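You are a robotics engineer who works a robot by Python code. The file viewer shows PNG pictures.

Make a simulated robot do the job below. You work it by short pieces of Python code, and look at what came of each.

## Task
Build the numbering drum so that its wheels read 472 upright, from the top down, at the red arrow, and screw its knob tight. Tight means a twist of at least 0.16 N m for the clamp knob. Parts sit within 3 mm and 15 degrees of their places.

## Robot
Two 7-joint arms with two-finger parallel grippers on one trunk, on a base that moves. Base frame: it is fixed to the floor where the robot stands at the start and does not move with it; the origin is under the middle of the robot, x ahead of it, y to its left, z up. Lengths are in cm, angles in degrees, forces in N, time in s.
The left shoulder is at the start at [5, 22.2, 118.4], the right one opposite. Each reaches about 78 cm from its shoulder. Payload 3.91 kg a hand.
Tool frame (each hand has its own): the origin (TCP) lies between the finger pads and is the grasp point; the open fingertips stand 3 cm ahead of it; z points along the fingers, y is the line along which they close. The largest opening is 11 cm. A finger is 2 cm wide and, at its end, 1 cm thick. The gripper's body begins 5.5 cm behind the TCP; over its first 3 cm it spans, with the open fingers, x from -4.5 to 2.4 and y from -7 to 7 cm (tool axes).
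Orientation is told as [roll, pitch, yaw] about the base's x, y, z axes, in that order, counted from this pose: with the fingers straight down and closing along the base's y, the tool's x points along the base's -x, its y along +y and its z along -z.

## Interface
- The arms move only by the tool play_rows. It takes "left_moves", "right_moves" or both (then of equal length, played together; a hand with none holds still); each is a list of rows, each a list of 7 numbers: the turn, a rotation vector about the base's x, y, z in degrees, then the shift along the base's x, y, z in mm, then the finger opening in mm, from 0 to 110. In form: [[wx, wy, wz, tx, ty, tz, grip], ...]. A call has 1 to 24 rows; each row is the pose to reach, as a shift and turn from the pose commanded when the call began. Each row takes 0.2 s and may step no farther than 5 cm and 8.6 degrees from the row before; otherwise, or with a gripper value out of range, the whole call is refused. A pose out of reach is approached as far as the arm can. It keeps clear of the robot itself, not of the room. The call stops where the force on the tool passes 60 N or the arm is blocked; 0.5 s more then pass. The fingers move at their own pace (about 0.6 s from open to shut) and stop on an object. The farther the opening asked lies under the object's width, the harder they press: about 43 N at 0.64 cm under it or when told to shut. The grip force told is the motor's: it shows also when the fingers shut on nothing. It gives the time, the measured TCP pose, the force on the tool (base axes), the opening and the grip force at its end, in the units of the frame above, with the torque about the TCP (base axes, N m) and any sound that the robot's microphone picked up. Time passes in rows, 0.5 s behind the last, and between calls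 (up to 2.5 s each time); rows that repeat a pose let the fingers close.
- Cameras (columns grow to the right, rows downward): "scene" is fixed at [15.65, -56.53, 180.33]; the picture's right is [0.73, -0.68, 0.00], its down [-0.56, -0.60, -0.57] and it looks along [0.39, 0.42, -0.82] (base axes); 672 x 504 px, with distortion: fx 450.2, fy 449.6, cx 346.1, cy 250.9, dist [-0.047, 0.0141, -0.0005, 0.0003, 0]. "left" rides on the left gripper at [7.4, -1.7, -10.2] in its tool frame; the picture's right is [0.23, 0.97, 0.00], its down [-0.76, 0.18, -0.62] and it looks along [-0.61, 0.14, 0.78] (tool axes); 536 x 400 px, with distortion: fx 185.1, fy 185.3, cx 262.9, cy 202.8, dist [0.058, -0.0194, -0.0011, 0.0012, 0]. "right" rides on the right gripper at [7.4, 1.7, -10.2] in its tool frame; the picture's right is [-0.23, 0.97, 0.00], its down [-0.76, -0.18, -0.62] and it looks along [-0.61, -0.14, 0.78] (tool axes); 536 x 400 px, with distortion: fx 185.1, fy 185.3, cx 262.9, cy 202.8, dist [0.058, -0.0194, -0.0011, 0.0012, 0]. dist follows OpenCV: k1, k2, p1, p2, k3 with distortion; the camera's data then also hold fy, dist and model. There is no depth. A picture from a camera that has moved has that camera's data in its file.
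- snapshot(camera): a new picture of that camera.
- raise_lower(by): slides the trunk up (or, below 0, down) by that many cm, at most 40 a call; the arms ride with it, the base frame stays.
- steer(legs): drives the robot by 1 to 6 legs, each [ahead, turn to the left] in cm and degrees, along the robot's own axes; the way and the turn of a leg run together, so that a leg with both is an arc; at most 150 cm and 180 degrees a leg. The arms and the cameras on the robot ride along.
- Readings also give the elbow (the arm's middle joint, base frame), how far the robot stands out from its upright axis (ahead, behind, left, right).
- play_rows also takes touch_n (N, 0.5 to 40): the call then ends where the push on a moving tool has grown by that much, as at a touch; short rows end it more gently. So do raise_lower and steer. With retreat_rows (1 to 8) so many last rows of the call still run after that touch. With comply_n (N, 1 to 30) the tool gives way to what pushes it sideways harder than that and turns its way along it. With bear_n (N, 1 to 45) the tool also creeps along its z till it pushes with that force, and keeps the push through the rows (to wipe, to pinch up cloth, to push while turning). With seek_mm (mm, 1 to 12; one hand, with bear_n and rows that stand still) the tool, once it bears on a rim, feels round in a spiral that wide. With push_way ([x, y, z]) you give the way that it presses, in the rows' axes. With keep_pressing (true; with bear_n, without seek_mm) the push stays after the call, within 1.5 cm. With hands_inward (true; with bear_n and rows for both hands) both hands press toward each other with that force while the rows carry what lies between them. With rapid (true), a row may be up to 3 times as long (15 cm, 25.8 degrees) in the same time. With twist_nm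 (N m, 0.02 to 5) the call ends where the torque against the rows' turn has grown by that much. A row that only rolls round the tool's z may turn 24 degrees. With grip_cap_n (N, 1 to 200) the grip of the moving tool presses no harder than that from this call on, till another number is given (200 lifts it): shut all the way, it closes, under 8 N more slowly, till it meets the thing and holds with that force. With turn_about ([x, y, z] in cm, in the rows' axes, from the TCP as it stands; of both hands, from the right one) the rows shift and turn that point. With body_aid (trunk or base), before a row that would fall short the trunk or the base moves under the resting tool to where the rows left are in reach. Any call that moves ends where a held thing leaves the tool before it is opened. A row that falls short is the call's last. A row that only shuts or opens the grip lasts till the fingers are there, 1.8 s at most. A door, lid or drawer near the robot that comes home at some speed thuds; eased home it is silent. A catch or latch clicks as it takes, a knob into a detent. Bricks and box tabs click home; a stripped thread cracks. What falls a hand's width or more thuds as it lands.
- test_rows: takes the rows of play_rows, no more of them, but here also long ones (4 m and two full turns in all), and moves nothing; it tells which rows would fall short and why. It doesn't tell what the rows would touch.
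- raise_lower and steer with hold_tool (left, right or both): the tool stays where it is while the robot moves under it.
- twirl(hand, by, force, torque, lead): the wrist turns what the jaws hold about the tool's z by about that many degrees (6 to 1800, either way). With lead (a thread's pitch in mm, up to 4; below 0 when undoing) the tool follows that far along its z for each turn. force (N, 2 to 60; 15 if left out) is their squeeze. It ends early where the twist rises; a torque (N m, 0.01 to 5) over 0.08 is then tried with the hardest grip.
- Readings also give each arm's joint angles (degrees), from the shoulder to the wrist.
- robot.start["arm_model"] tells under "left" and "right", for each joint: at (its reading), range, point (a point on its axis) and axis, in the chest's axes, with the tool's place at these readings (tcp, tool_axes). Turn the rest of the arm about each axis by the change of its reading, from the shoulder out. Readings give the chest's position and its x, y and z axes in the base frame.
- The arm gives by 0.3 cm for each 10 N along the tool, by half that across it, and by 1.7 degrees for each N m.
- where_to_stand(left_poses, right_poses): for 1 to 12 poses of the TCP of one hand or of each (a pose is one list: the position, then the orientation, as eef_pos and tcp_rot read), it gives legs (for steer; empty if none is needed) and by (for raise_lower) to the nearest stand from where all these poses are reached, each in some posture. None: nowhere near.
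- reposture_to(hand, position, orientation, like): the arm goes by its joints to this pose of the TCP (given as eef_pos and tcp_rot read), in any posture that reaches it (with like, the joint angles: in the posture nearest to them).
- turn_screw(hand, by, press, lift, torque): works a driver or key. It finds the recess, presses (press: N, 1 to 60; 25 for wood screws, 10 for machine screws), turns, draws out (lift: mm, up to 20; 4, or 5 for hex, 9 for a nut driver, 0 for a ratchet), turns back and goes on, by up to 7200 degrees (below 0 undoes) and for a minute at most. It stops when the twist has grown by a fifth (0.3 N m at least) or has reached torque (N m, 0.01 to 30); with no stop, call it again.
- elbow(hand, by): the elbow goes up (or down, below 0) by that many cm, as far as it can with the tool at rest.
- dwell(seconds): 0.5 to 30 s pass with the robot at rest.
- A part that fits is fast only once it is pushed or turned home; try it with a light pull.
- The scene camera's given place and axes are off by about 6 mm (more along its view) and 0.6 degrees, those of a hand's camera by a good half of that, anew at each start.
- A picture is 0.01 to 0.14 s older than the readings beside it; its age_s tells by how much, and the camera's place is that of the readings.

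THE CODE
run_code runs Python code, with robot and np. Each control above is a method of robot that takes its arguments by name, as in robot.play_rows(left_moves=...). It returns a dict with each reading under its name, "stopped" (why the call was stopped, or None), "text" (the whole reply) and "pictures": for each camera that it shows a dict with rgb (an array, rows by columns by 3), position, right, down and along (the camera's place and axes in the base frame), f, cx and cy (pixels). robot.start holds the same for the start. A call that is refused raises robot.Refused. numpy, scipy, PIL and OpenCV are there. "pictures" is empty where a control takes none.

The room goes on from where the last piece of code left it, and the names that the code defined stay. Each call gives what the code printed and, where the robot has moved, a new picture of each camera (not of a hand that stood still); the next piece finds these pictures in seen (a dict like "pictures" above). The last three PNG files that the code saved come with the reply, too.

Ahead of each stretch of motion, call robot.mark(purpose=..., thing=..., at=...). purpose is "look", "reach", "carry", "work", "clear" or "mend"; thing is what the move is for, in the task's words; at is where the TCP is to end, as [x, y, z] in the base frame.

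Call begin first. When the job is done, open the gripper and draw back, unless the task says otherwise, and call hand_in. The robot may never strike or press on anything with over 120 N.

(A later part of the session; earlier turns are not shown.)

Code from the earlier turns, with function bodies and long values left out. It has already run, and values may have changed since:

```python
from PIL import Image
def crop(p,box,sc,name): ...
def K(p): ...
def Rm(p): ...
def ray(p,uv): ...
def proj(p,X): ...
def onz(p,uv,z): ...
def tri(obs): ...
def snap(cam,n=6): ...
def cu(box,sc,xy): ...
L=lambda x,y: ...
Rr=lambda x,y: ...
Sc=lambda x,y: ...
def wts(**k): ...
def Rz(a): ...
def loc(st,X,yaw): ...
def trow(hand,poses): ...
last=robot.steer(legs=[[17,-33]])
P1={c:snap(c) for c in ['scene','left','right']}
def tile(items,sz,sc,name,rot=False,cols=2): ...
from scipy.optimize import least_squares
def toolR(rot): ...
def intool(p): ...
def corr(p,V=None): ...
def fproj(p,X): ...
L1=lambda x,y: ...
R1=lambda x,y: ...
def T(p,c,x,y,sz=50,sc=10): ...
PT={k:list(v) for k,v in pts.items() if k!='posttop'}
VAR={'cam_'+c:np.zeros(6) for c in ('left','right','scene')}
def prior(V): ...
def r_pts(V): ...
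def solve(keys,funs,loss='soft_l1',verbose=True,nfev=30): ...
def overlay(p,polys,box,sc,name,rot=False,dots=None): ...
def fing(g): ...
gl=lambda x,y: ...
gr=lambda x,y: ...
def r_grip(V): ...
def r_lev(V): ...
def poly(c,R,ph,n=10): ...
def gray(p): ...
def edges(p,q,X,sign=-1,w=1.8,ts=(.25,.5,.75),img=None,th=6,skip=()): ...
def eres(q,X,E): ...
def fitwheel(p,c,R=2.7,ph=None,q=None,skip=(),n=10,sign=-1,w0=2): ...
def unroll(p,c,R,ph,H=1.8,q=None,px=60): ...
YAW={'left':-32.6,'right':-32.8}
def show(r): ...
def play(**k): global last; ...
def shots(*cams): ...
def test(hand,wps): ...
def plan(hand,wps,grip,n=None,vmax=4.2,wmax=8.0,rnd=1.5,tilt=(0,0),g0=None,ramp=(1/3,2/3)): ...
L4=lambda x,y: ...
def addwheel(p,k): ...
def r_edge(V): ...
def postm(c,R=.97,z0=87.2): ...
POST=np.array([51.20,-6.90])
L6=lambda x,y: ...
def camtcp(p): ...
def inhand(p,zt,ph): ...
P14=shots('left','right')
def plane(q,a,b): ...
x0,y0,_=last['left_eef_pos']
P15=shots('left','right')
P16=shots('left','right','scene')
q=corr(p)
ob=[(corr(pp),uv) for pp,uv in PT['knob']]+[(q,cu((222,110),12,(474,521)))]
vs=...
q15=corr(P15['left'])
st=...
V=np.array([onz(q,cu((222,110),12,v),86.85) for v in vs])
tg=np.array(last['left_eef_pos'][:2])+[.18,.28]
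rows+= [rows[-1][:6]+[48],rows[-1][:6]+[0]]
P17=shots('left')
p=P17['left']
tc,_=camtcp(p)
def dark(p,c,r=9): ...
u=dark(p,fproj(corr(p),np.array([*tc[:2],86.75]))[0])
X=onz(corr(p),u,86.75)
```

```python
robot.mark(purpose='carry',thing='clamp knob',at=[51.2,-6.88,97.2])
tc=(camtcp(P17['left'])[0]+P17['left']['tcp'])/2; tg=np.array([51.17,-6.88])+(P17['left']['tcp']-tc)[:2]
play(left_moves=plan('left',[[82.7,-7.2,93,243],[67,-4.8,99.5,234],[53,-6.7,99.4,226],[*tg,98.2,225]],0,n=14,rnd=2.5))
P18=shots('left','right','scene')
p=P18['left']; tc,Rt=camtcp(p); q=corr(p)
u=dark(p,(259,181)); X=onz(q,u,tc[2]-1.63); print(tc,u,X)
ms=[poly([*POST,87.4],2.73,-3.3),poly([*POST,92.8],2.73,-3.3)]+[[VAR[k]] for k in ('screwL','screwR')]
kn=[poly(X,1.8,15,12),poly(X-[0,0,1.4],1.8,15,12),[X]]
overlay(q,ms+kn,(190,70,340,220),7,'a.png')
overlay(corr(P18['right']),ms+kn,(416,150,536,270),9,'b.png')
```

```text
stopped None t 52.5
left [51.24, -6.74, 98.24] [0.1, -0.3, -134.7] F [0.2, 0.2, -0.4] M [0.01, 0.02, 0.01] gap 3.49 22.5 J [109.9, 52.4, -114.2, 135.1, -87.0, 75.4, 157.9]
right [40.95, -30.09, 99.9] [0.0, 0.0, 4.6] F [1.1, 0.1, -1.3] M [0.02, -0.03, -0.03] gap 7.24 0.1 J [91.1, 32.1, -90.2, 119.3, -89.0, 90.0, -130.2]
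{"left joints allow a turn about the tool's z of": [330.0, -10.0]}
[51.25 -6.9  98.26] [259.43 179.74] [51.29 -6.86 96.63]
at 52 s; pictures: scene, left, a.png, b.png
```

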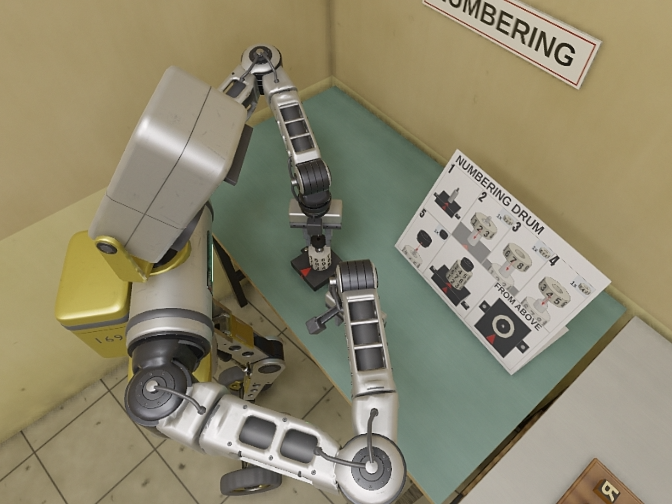

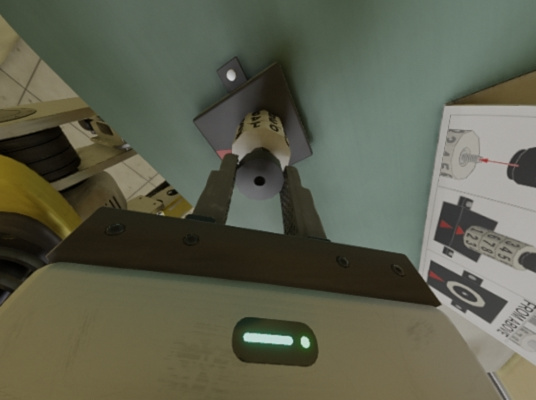

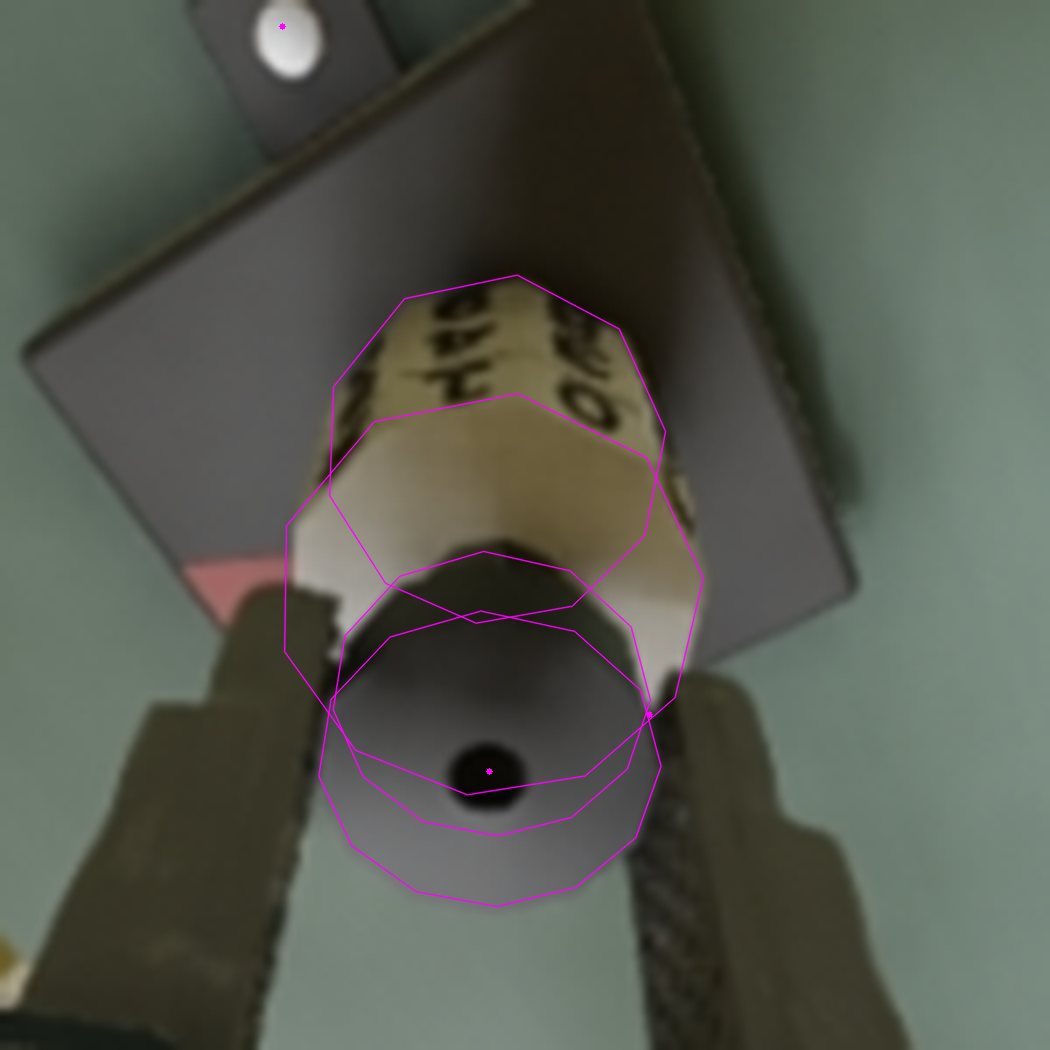

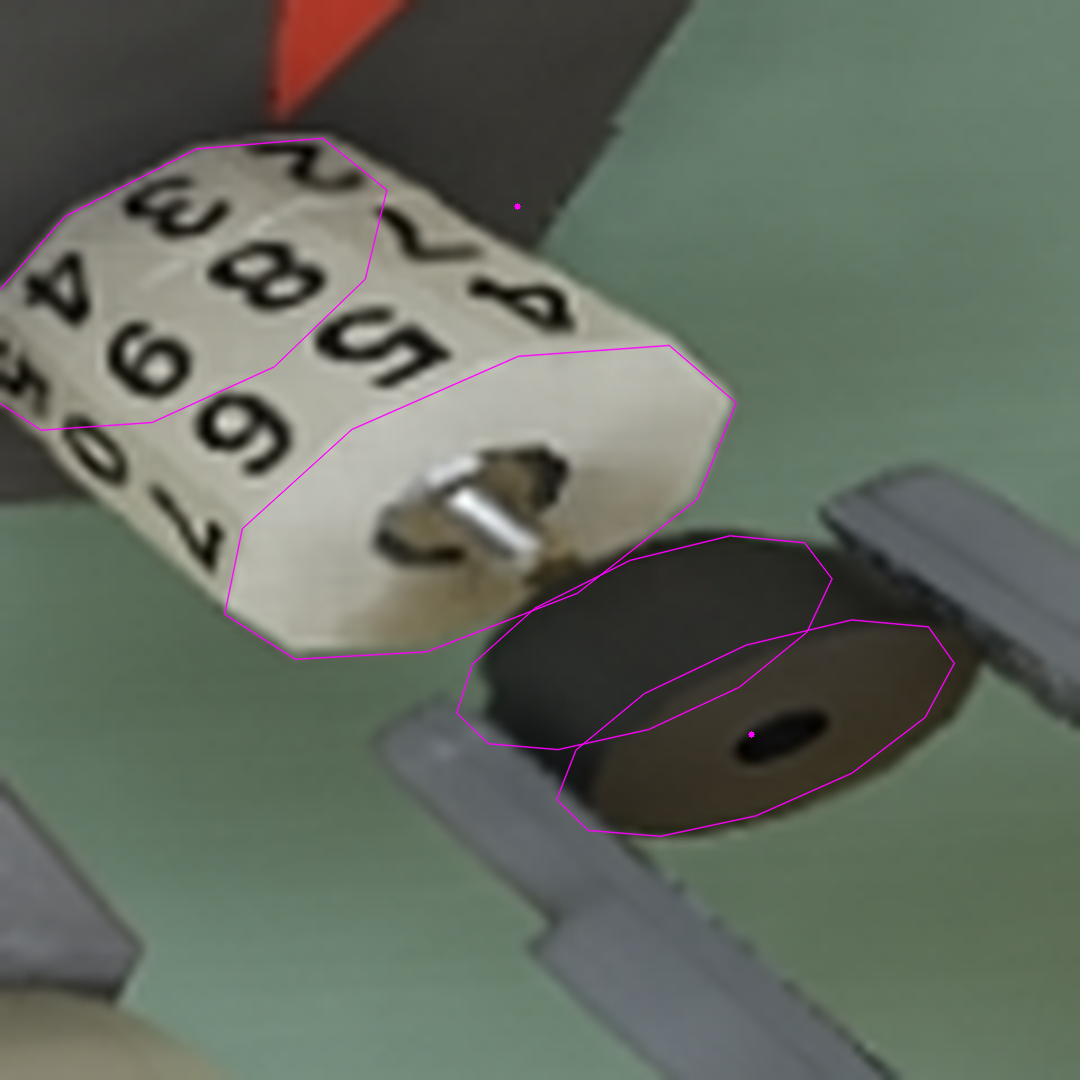

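```python
def refit(p,skip):
    q=corr(p); X=poly([*POST,92.8],2.74,-3.3); d=np.zeros(2)
    for it in range(3):
        E=edges(p,q,X+[*d,0],sign=0,w=2,skip=skip,th=8)
        d=least_squares(lambda d:eres(q,X+[*d,0],E),d,loss='soft_l1',f_scale=.2).x
    q=dict(q); q['position']=q['position']-[*d,0]; print(p['cam'],'wheel offset',d,len(E)); return q
qa=refit(P18['left'],(5,6,7,8)); qb=refit(P18['right'],(1,2))
K_,e=tri([(qa,cu((190,70),7,(487,777))),(qb,cu((416,150),9,(781,737)))]); print(K_,e,'knob-post',K_[:2]-POST)
print('in tool',camtcp(P18['left'])[1].T@(onz(corr(P18['left']),cu((190,70),7,(487,777)),K_[2])-camtcp(P18['left'])[0]))
qc=refit(P15['left'],()); qd=refit(P16['right'],())
print('stud',tri([(qc,st[0][1]),(qd,st[1][1])]))
print('wheel hole',tri([(qc,cu((210,90),9,(454,597))),(qd,cu((396,130),7,(507,533)))]))
```

```text
left wheel offset [ 0.06 -0.04] 16
right wheel offset [-0.18 -0.13] 22
[51.26 -6.75 96.87] [0.0, 0.0] knob-post [0.06 0.15]
in tool [ 0.15 -0.04  1.39]
left wheel offset [-0.04  0.15] 30
right wheel offset [-0.12 -0.08] 28
stud (array([51.14, -6.9 , 93.92]), [0.02, 0.02])
wheel hole (array([51.19, -6.87, 92.79]), [0.03, 0.03])
at 52 s; pictures: none, as the robot has not moved
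```

```python
tg=np.array(last['left_eef_pos'][:2])+[-.09,-.15]
play(left_moves=plan('left',[[*tg,97.85,225.3],[*tg,96.1,225.3]],0,n=9,rnd=0),touch_n=4)
P19=shots('left','right')
print(camtcp(P19['left'])[0])
overlay(corr(P19['left']),ms,(190,70,340,220),7,'a.png')
overlay(corr(P19['right']),ms,(416,150,536,270),9,'b.png')
```

```text
stopped stopped in row 8 (left hand): the force on the tool changed by as much as was asked; the commanded pose now lies on the row's line, as far along as the tool got t 54.6
left [51.27, -6.85, 96.73] [0.0, 0.3, -134.8] F [0.4, -0.3, 0.3] M [0.0, -0.05, 0.02] gap 3.49 22.0 J [107.5, 51.2, -115.4, 134.7, -90.4, 74.3, 159.3]
right [40.94, -30.09, 99.89] [0.0, 0.0, 4.6] F [-0.2, -0.3, 0.2] M [0.02, 0.0, 0.01] gap 7.24 0.1 J [91.1, 32.2, -90.2, 119.3, -89.0, 90.0, -130.2]
{"left joints allow a turn about the tool's z of": [330.0, -10.0], 'stopped in row 8 (left hand)': "the force on the tool changed by as much as was asked; the commanded pose now lies on the row's line, as far along as the tool got"}
[51.18 -6.99 96.71]
at 55 s; pictures: scene, left, a.png, b.png
```

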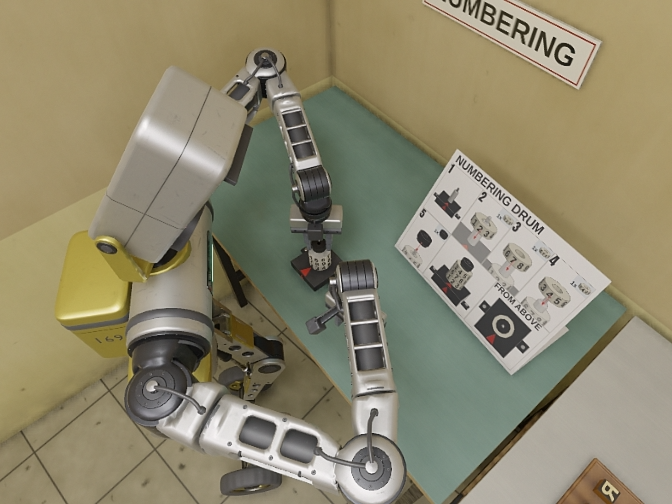

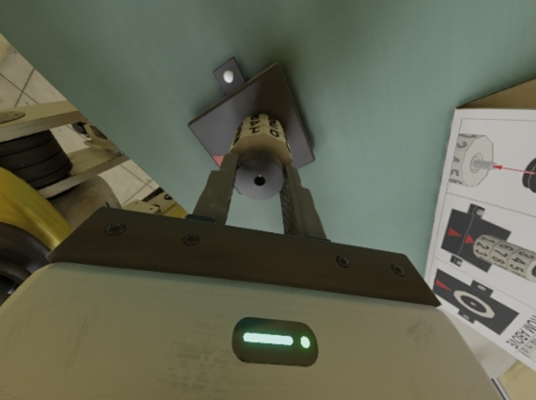

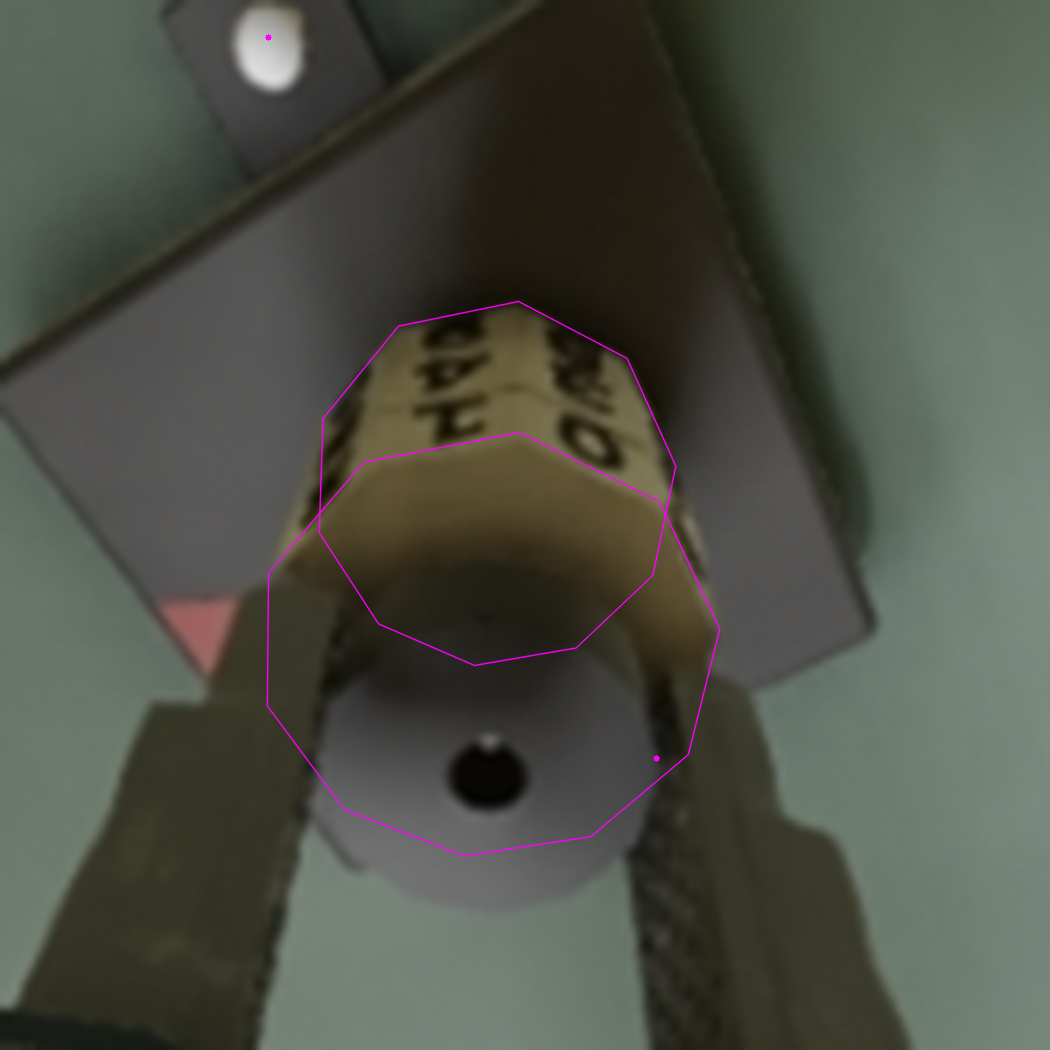

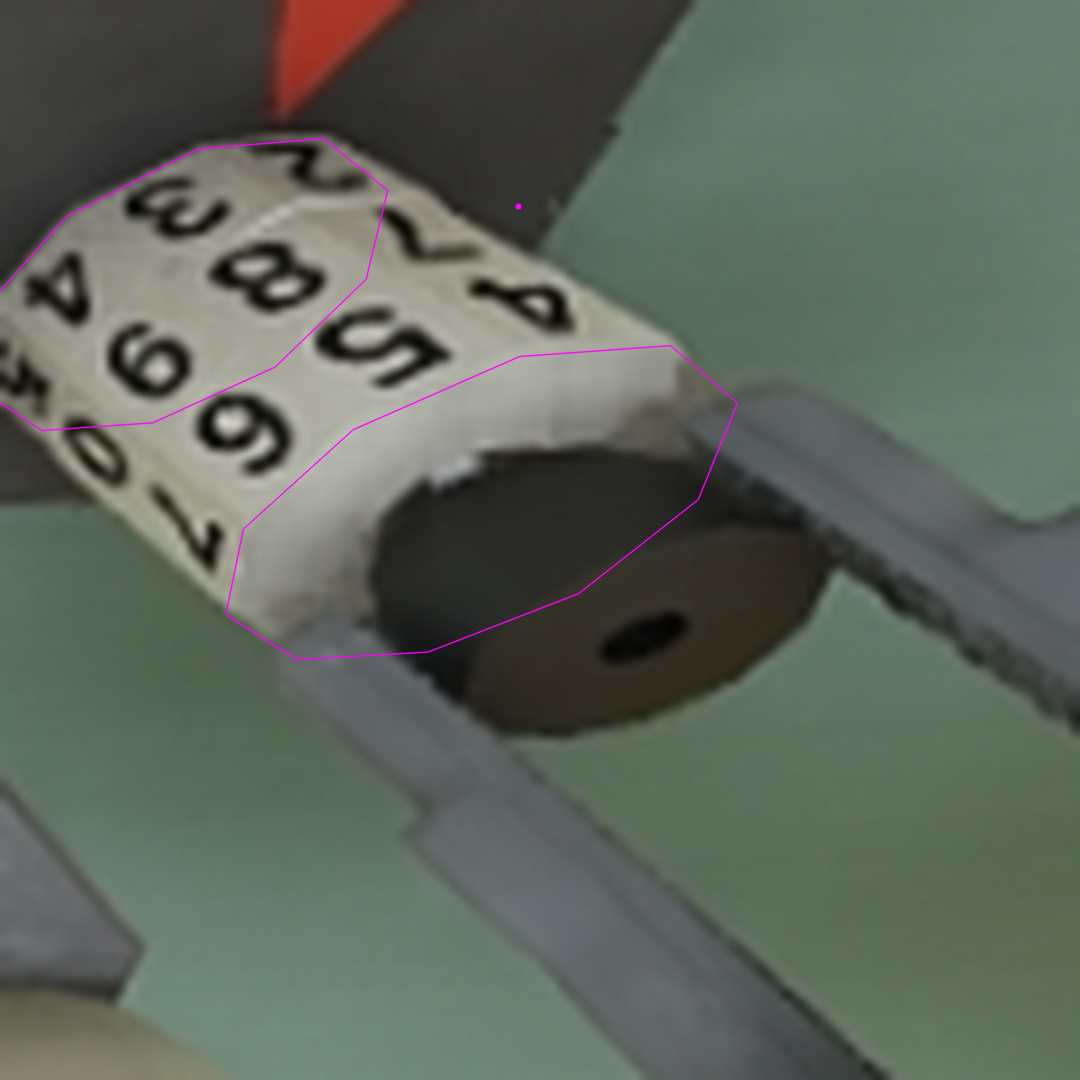

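```python
robot.mark(purpose='work',thing='clamp knob',at=[51.2,-6.9,96.2])
ta=(toolR([0,0,225.3])@np.array([.12,-.02,0])); print(ta)
angs=np.cumsum([8,15]+[20]*13+[12,5]); print(angs[-1])
rows=[[0,0,-float(a),0,0,0,0] for a in angs]
try:
    play(left_moves=rows,bear_n=4,twist_nm=.15,turn_about=[float(ta[0]),float(ta[1]),0.])
    print(last['text'])
    P20=shots('left','right')
    print(camtcp(P20['left'])[0])
    overlay(corr(P20['left']),ms,(190,70,340,220),7,'a.png')
    overlay(corr(P20['right']),ms,(416,150,536,270),9,'b.png')
except robot.Refused as e: print('refused',e)
```

```text
[0.07 0.1  0.  ]
300
stopped None t 58.4
left [51.29, -6.88, 96.59] [-0.1, 0.2, -75.1] F [-0.3, -0.9, 3.8] M [0.17, -0.14, 0.03] gap 3.49 21.9 J [99.0, 53.3, -106.4, 134.5, -92.5, 79.7, -141.6]
right [40.93, -30.1, 99.9] [0.0, 0.0, 4.6] F [-0.6, -0.2, 0.3] M [-0.01, 0.01, -0.03] gap 7.24 0.0 J [91.1, 32.2, -90.2, 119.3, -89.0, 90.0, -130.2]
{"left joints allow a turn about the tool's z of": [30.0, -310.0]}
clock: 58.4
left_eef_pos: [51.29, -6.88, 96.59]
left_tcp_rot: [-0.1, 0.2, -75.1]
left_wrist_force: [-0.3, -0.9, 3.8]
left_moment: [0.17, -0.14, 0.03]
left_finger_gap: 3.49
left_finger_force: 21.9
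left_joint angles: [99.0, 53.3, -106.4, 134.5, -92.5, 79.7, -141.6]
left_elbow: [60.77, 19.89, 120.61]
right_eef_pos: [40.93, -30.1, 99.9]
right_tcp_rot: [0.0, 0.0, 4.6]
right_wrist_force: [-0.6, -0.2, 0.3]
right_moment: [-0.01, 0.01, -0.03]
right_finger_gap: 7.24
right_finger_force: 0.0
right_joint angles: [91.1, 32.2, -90.2, 119.3, -89.0, 90.0, -130.2]
right_elbow: [22.26, -52.27, 119.01]
left joints allow a turn about the tool's z of: [30.0, -310.0]
trunk travel left (down, up): [-42.5, 5.7]
robot x, y, heading: [16.14, -4.64, -32.8]
stands out: [40.0, 29.3, 51.4, 42.0]
chest position: [16.06, -4.85, 118.37]
chest axes: [[0.84, -0.5427, 0.0001], [0.5427, 0.84, 0.0002], [-0.0002, -0.0001, 1.0]]
[51.24 -6.97 96.66]
at 58 s; pictures: scene, left, a.png, b.png
```

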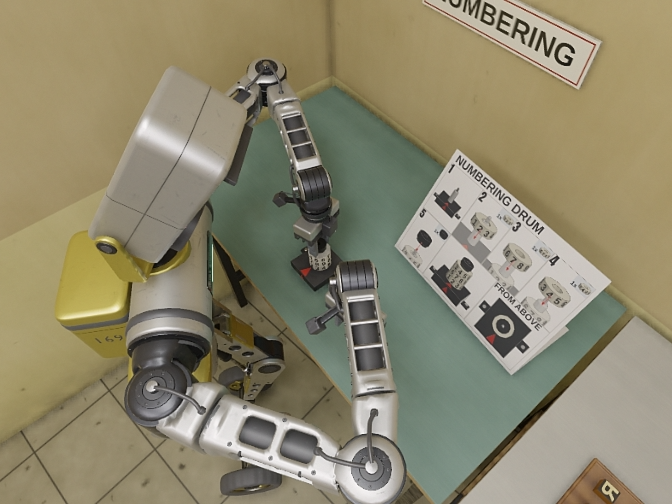

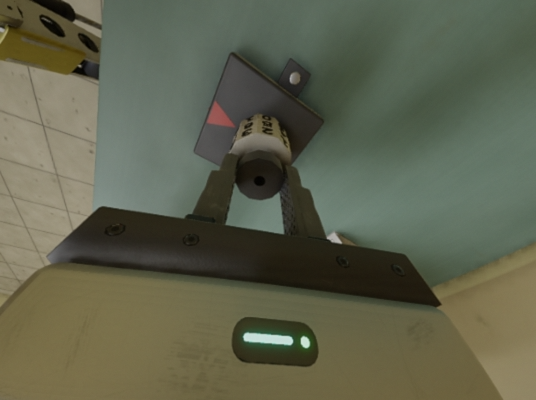

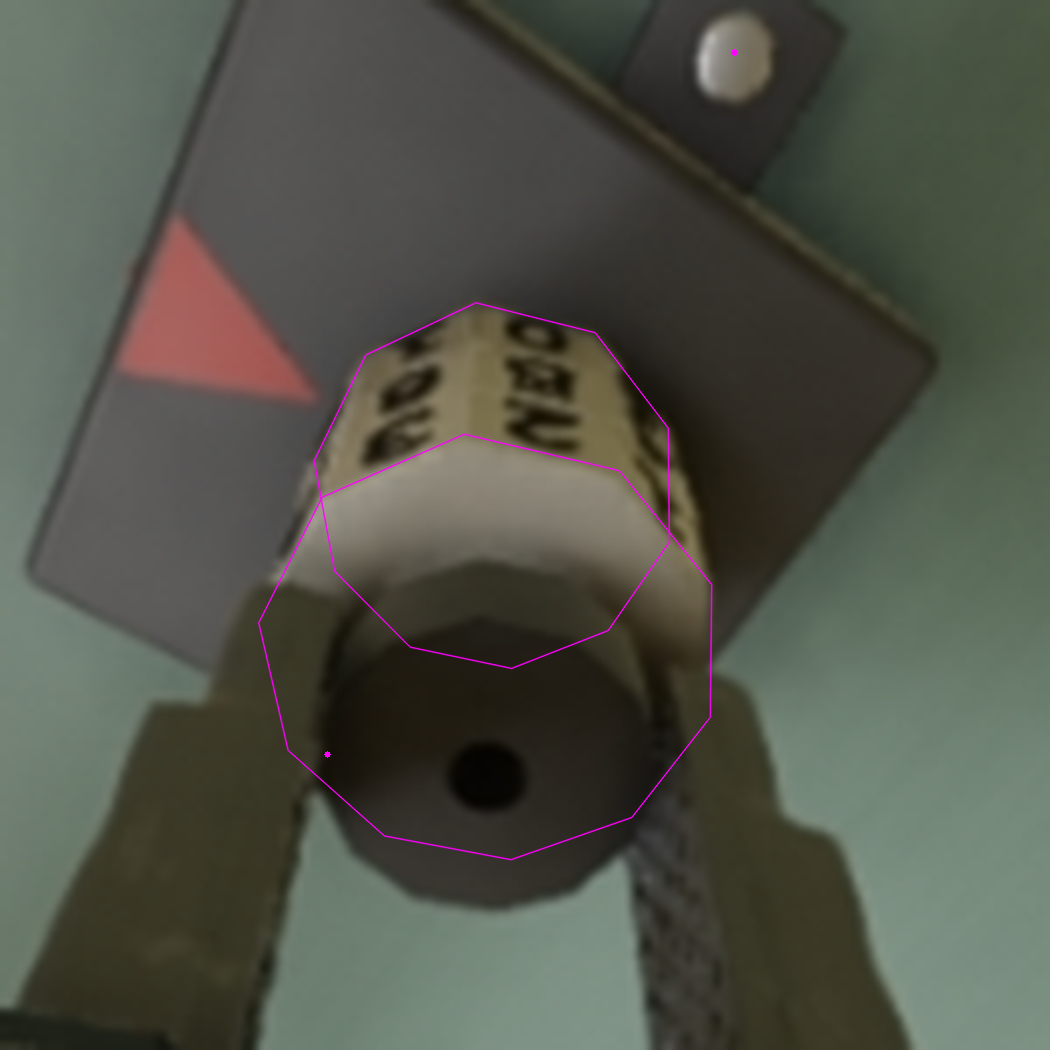

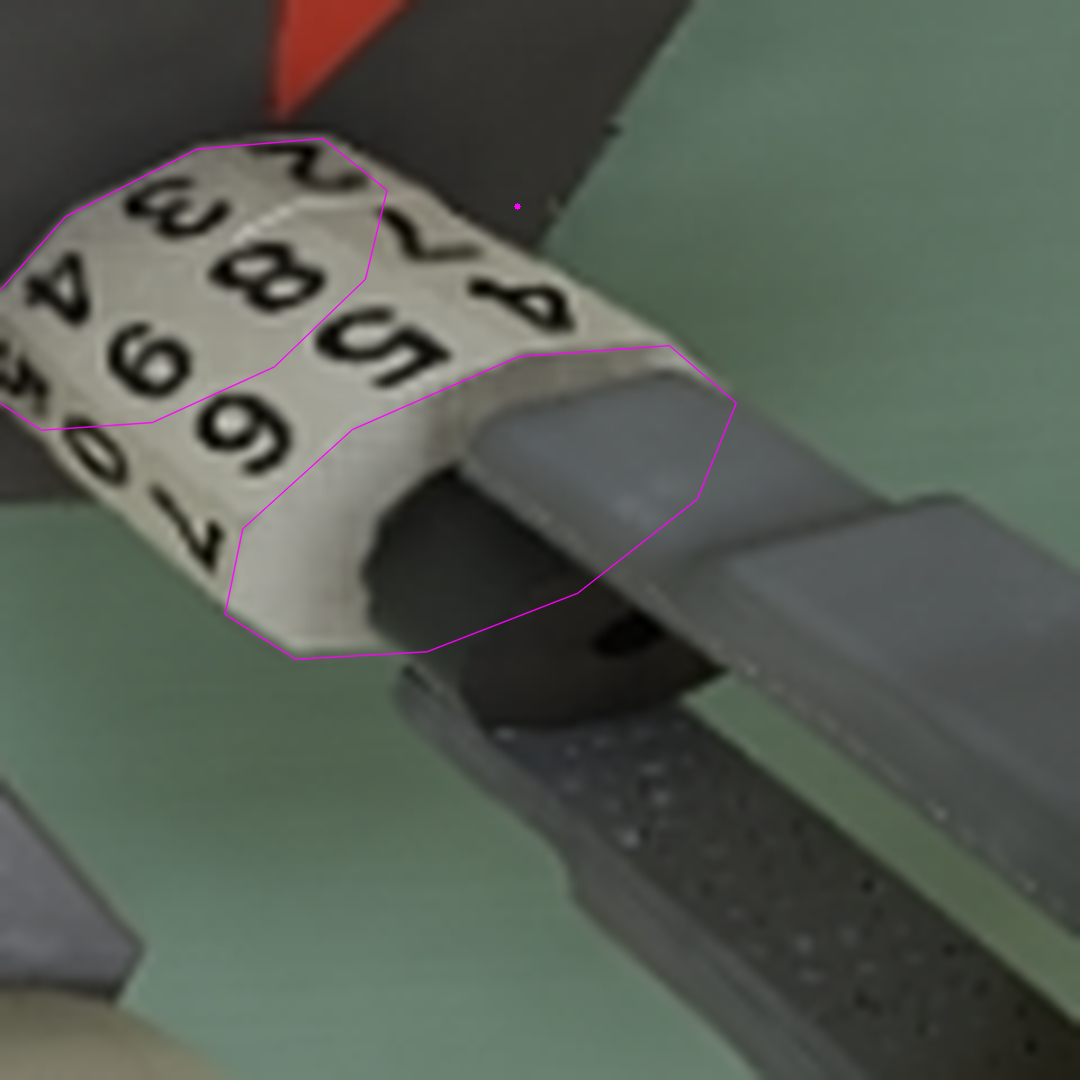

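```python
YAW['left']=-75.1
sh=(toolR([0,0,-75])@np.array([.12,-.02,0]))*10; print(sh)
angs=np.cumsum([10,20]+[22]*6+[12,6])
rows=[[0,0,0,0,0,0,44],[0,0,0,float(sh[0]),float(sh[1]),0,44]]+[[0,0,float(a),float(sh[0]),float(sh[1]),0,44] for a in angs]
rows[1][2]=3.
play(left_moves=rows)
P21=shots('left','right')
overlay(corr(P21['left']),ms+[[camtcp(P21['left'])[0]-[0,0,1.42]]],(190,70,340,220),7,'a.png')
overlay(corr(P21['right']),ms,(416,150,536,270),9,'b.png')
```

```text
[-0.5   1.11  0.  ]
stopped None t 61.4
left [51.2, -6.77, 96.32] [0.0, 0.0, 105.3] F [-0.1, 0.2, -0.4] M [0.02, 0.02, 0.0] gap 4.41 0.2 J [95.9, 53.9, -103.5, 134.7, -93.7, 81.3, 38.9]
right [40.95, -30.09, 99.89] [0.0, 0.0, 4.6] F [-0.5, 0.2, 0.8] M [0.0, -0.04, -0.04] gap 7.24 0.0 J [91.1, 32.2, -90.2, 119.3, -89.0, 89.9, -130.2]
{"left joints allow a turn about the tool's z of": [210.0, -130.0]}
at 61 s; pictures: scene, left, a.png, b.png
```

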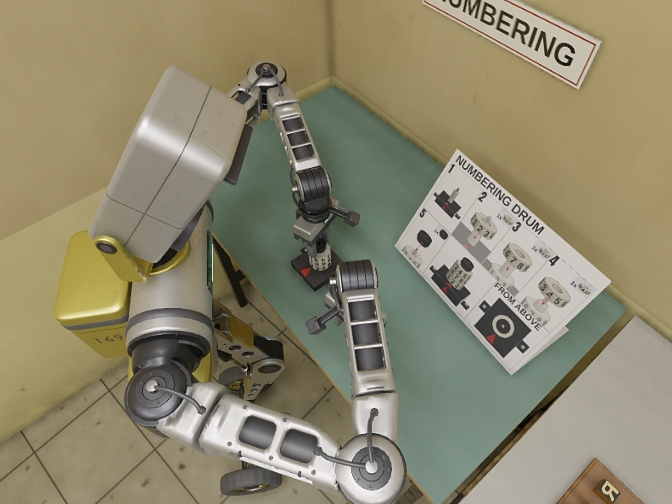

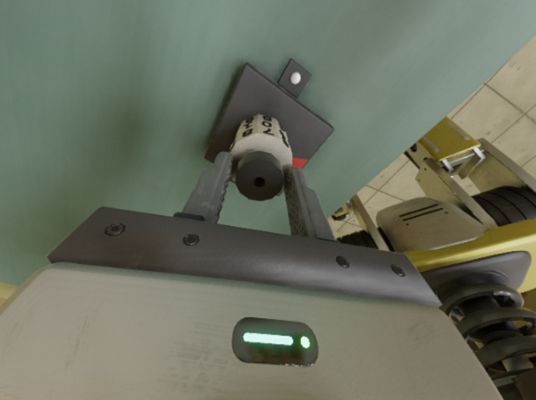

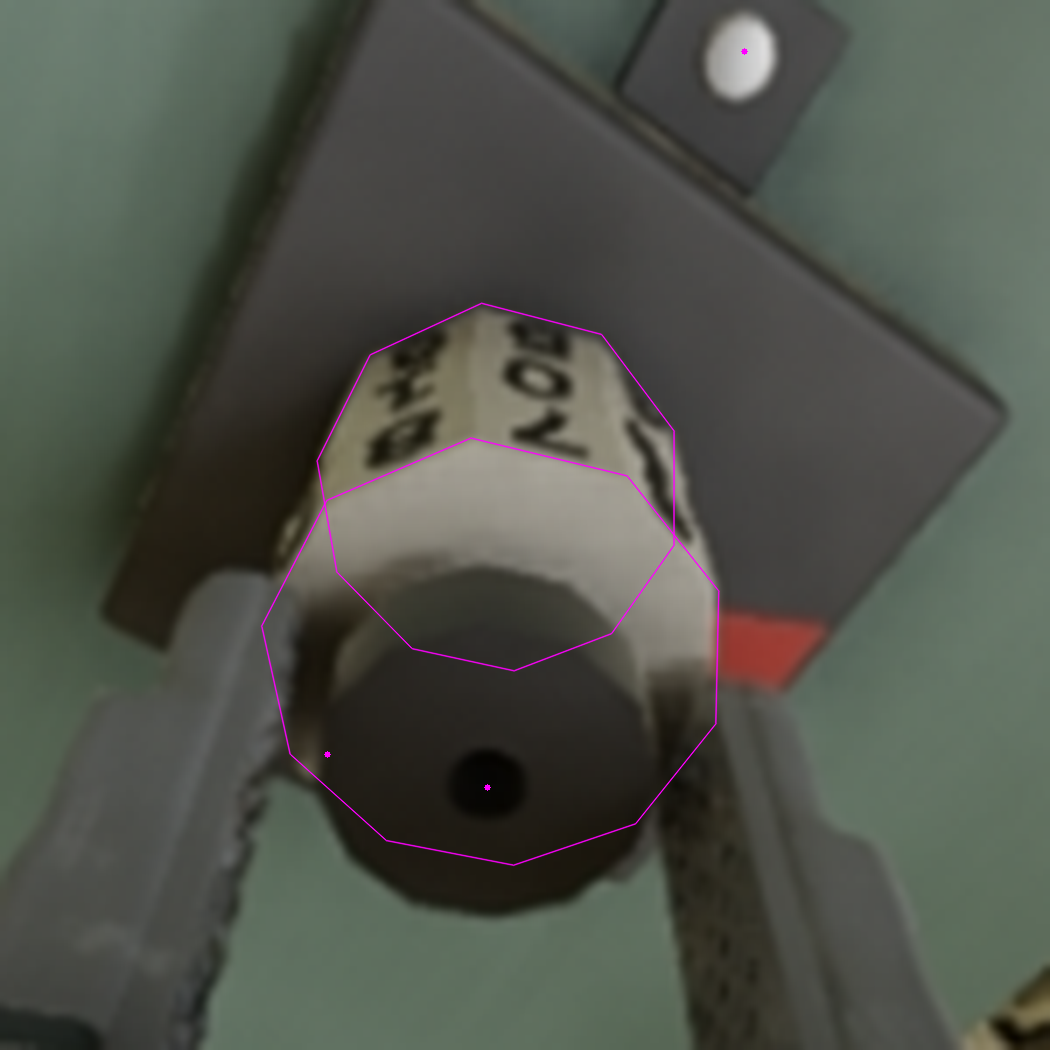

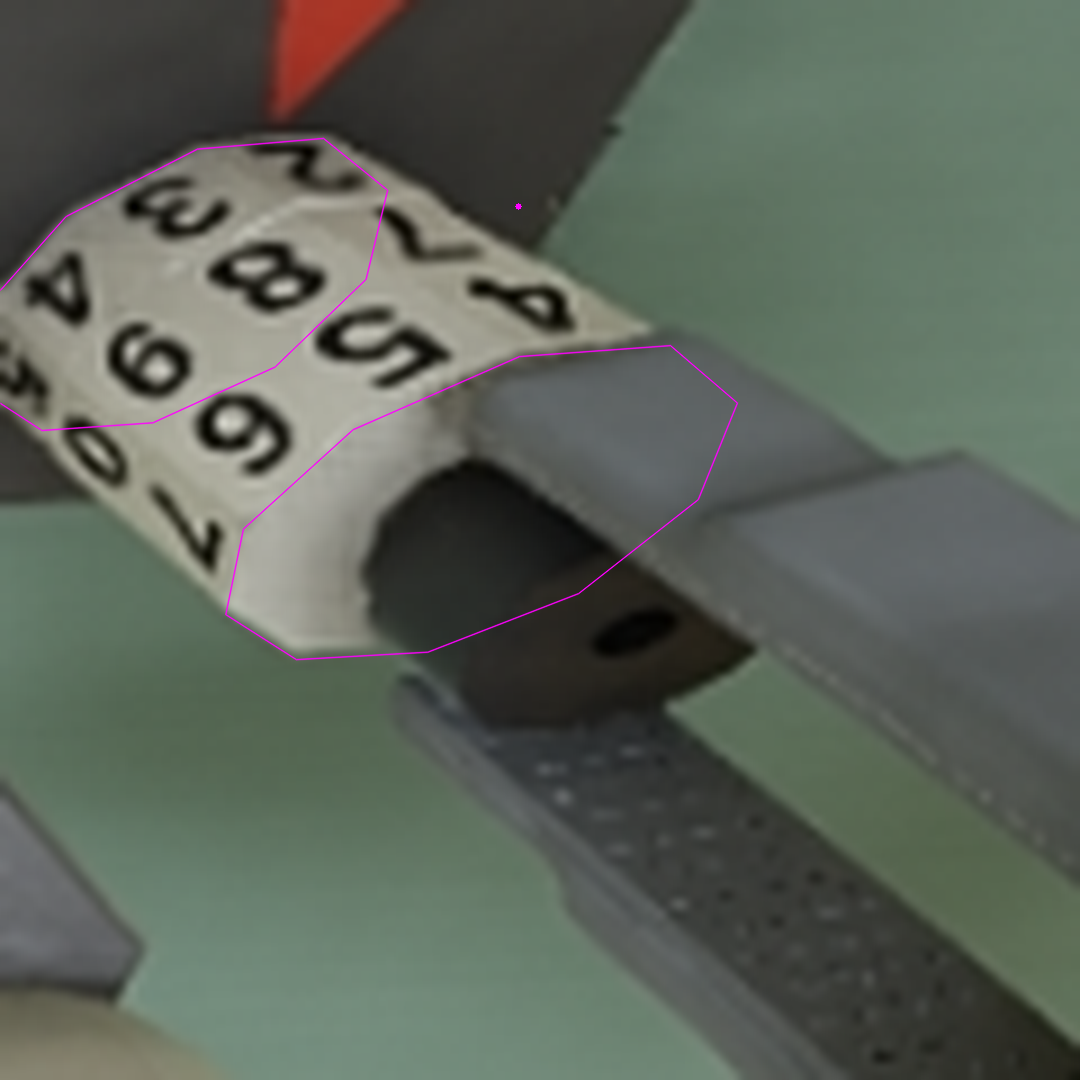

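```python
print(camtcp(P21['left'])[0])
robot.mark(purpose='work',thing='clamp knob',at=[51.2,-6.85,96.0])
last=robot.twirl(hand='left',by=1800,force=15,torque=0.28,lead=0.95); print(last['text'])
P22=shots('left','right')
print(camtcp(P22['left'])[0])
overlay(corr(P22['left']),ms,(190,70,340,220),7,'a.png')
overlay(corr(P22['right']),ms,(416,150,536,270),9,'b.png')
```

```text
[51.2  -6.81 96.52]
clock: 114.5
left_eef_pos: [51.22, -6.76, 96.23]
left_tcp_rot: [0.0, 0.0, 107.4]
left_wrist_force: [0.6, 0.5, 0.0]
left_mean force: [0.02, -0.2, -0.19]
left_moment: [0.01, -0.01, 0.05]
left_finger_gap: 5.44
left_finger_force: 0.1
left_joint angles: [54.7, 49.9, -59.4, 134.6, -104.5, 106.7, 36.8]
left_elbow: [58.62, 19.9, 107.24]
right_eef_pos: [40.95, -30.09, 99.89]
right_tcp_rot: [0.0, 0.0, 4.6]
right_wrist_force: [-0.2, 0.0, 0.2]
right_mean force: [-0.17, -0.14, -0.42]
right_moment: [-0.01, 0.05, -0.01]
right_finger_gap: 7.24
right_finger_force: 0.0
right_joint angles: [91.1, 32.2, -90.2, 119.3, -89.0, 89.9, -130.2]
right_elbow: [22.87, -52.07, 118.86]
trunk travel left (down, up): [-42.6, 5.7]
robot x, y, heading: [16.14, -4.64, -32.8]
stands out: [40.0, 29.3, 50.7, 41.9]
chest position: [16.08, -4.84, 118.41]
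chest axes: [[0.84, -0.5426, 0.0], [0.5426, 0.84, 0.0], [0.0, 0.0, 1.0]]
fingers rolled: 1131.0
strokes: 9
stopped: the twist at the wrist rose to the torque asked for
[51.29 -6.97 96.18]
at 115 s; pictures: scene, left, a.png, b.png
```

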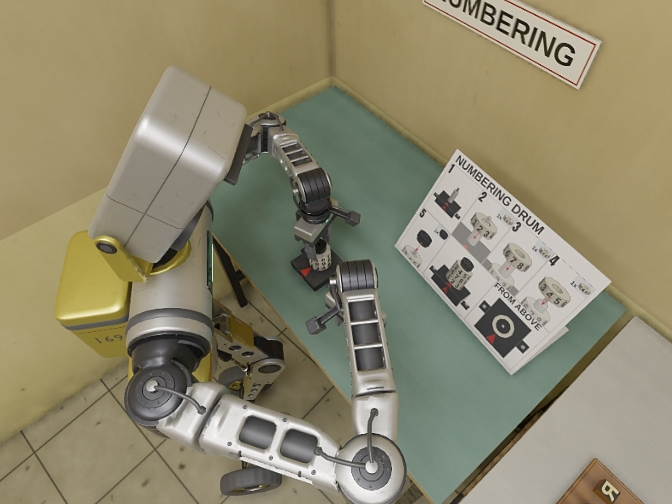

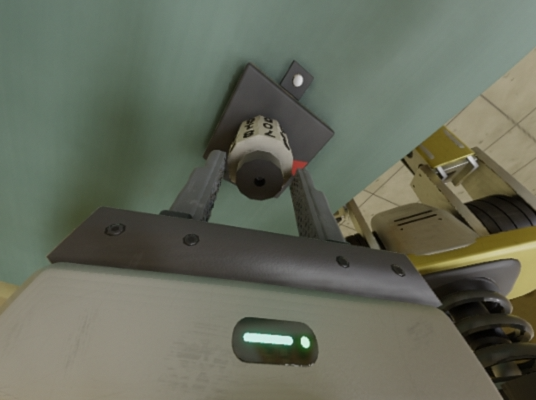

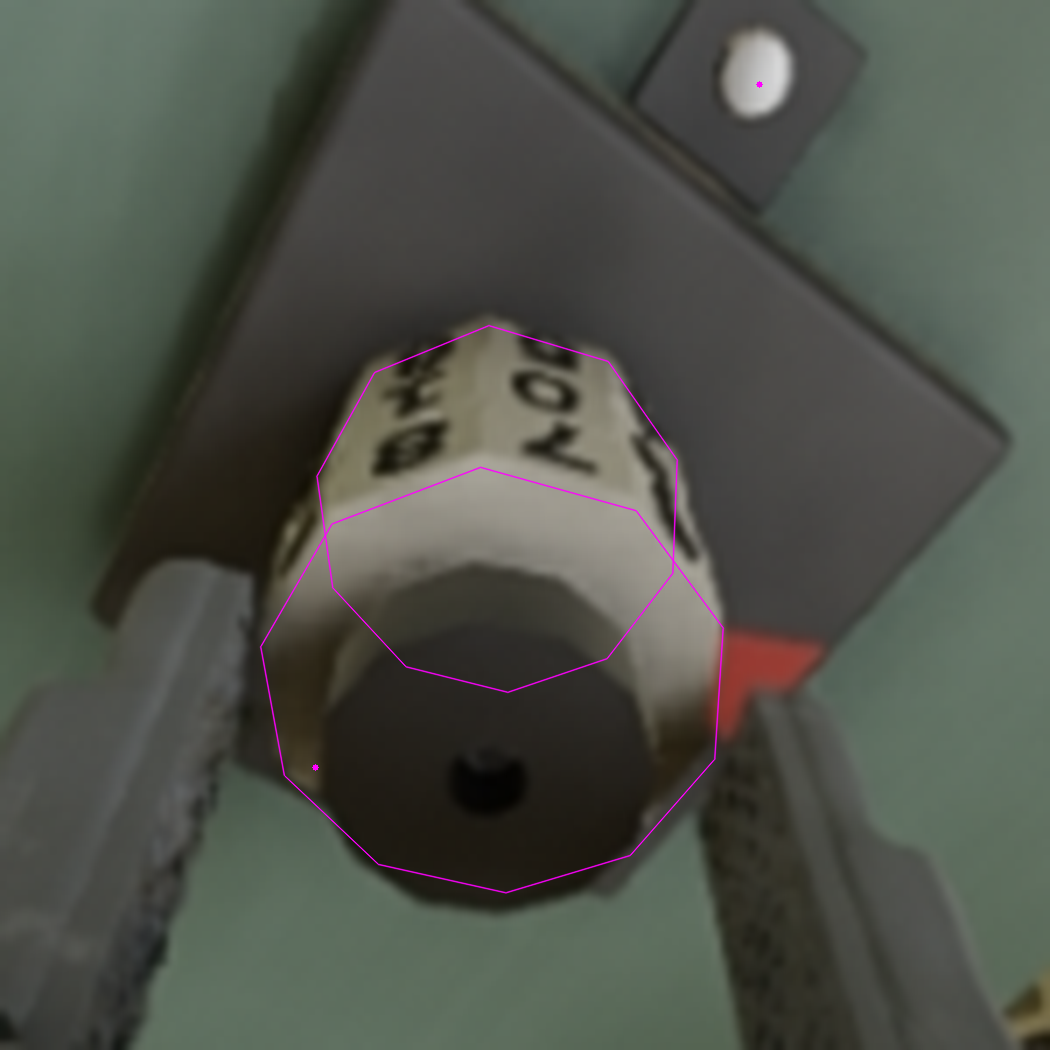

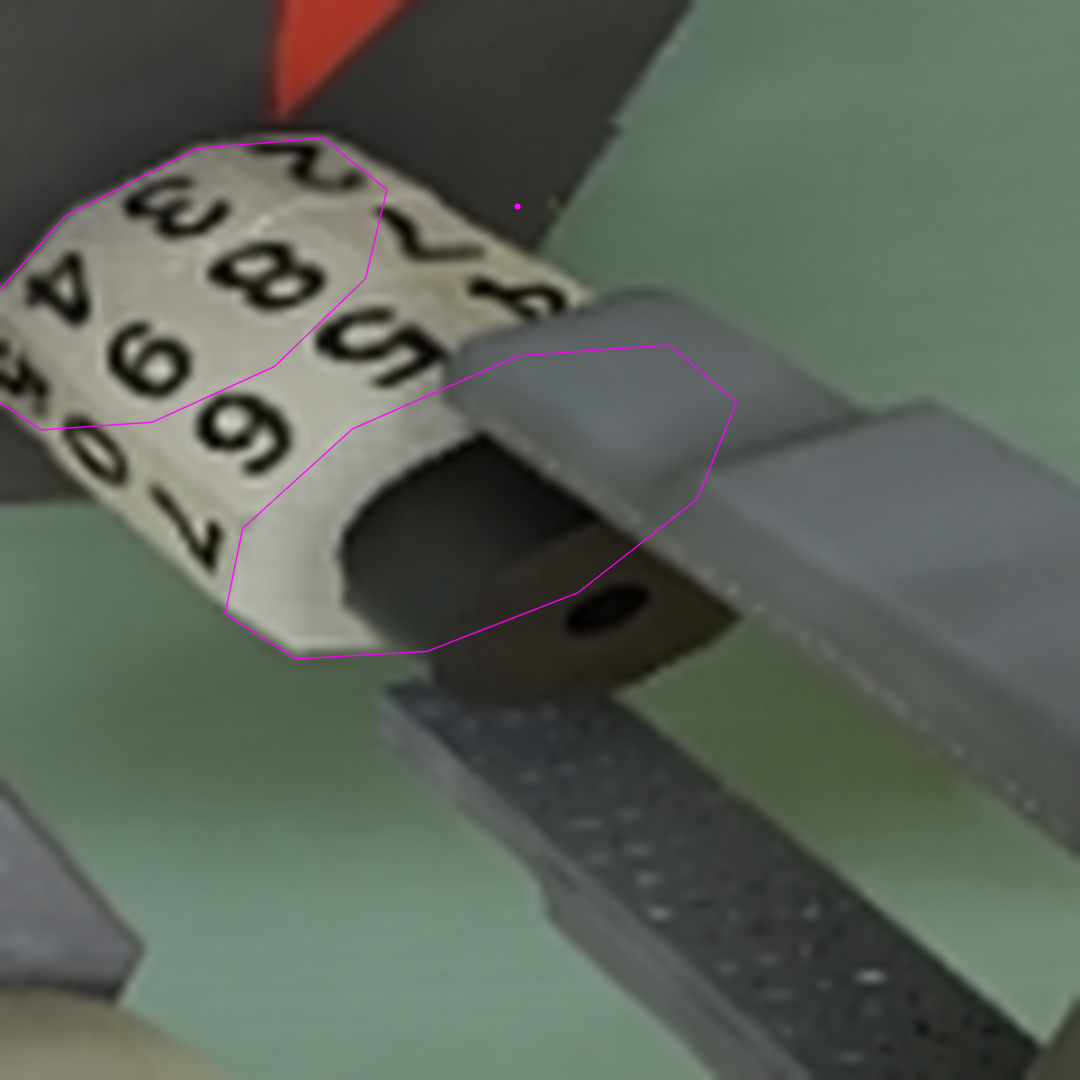

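```python
def zon(q,uv,c):
    o,d=ray(q,uv); t=((c-o[:2])@d[:2])/(d[:2]@d[:2]); return o+t*d
for nm,uv in (('set on',(643,638)),('after 300',(634,633)),('tight',(607,611))):
    print(nm,zon(qd,cu((416,150),9,uv),np.array([51.17,-6.89])))
print('wheel top',zon(qd,cu((396,130),7,(507,533)),np.array([51.17,-6.89])))
print('knob height from the grasp',88.35-1.39-84.95)
YAW['left']=107.4
x0,y0,_=last['left_eef_pos']
test('left',[[x0,y0,101,107.4],[58,6,108,107.4]])
```

```text
set on [51.18 -6.9  95.27]
after 300 [51.19 -6.9  95.17]
tight [51.18 -6.9  94.79]
wheel top [51.15 -6.87 92.81]
knob height from the grasp 2.009999999999991
every row is in reach
at 115 s; pictures: scene
```

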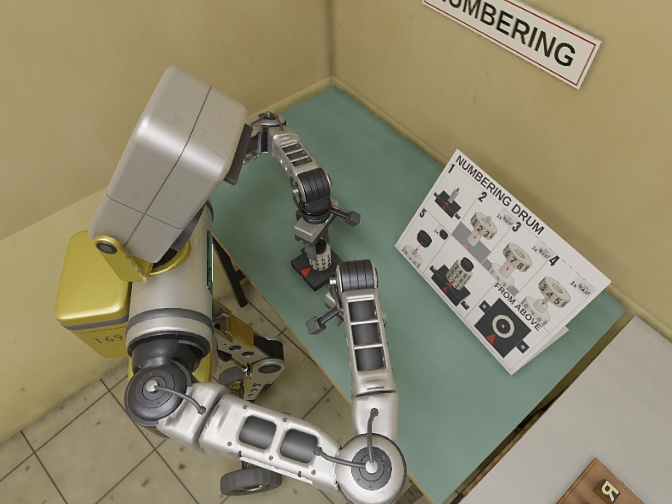

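```python
robot.mark(purpose='clear',thing='clamp knob',at=[58,6,108])
play(left_moves=plan('left',[[x0,y0,102,107.4],[58,6,108,107.4]],75,g0=54.4,n=8,rnd=1.2))
PF=shots('left','right','scene')
im=Image.fromarray(PF['right']['rgb']).crop((386,110,536,260)).resize((1050,1050),Image.LANCZOS).rotate(125,Image.BICUBIC); im.save('a.png')
crop(PF['scene'],(280,225,360,305),11,'b.png')
```

```text
stopped None t 116.6
left [57.99, 5.88, 107.97] [-0.1, 0.3, 107.4] F [0.9, -1.0, 0.6] M [0.0, 0.0, -0.01] gap 7.52 0.1 J [77.9, 83.4, -57.0, 131.8, -76.8, 106.2, 10.1]
right [40.95, -30.11, 99.89] [0.0, 0.0, 4.6] F [0.0, -0.2, -0.4] M [-0.01, 0.01, -0.02] gap 7.24 0.0 J [91.1, 32.2, -90.2, 119.3, -89.0, 89.9, -130.2]
{"left joints allow a turn about the tool's z of": [180.0, -160.0]}
at 117 s; pictures: scene, left, a.png, b.png
```

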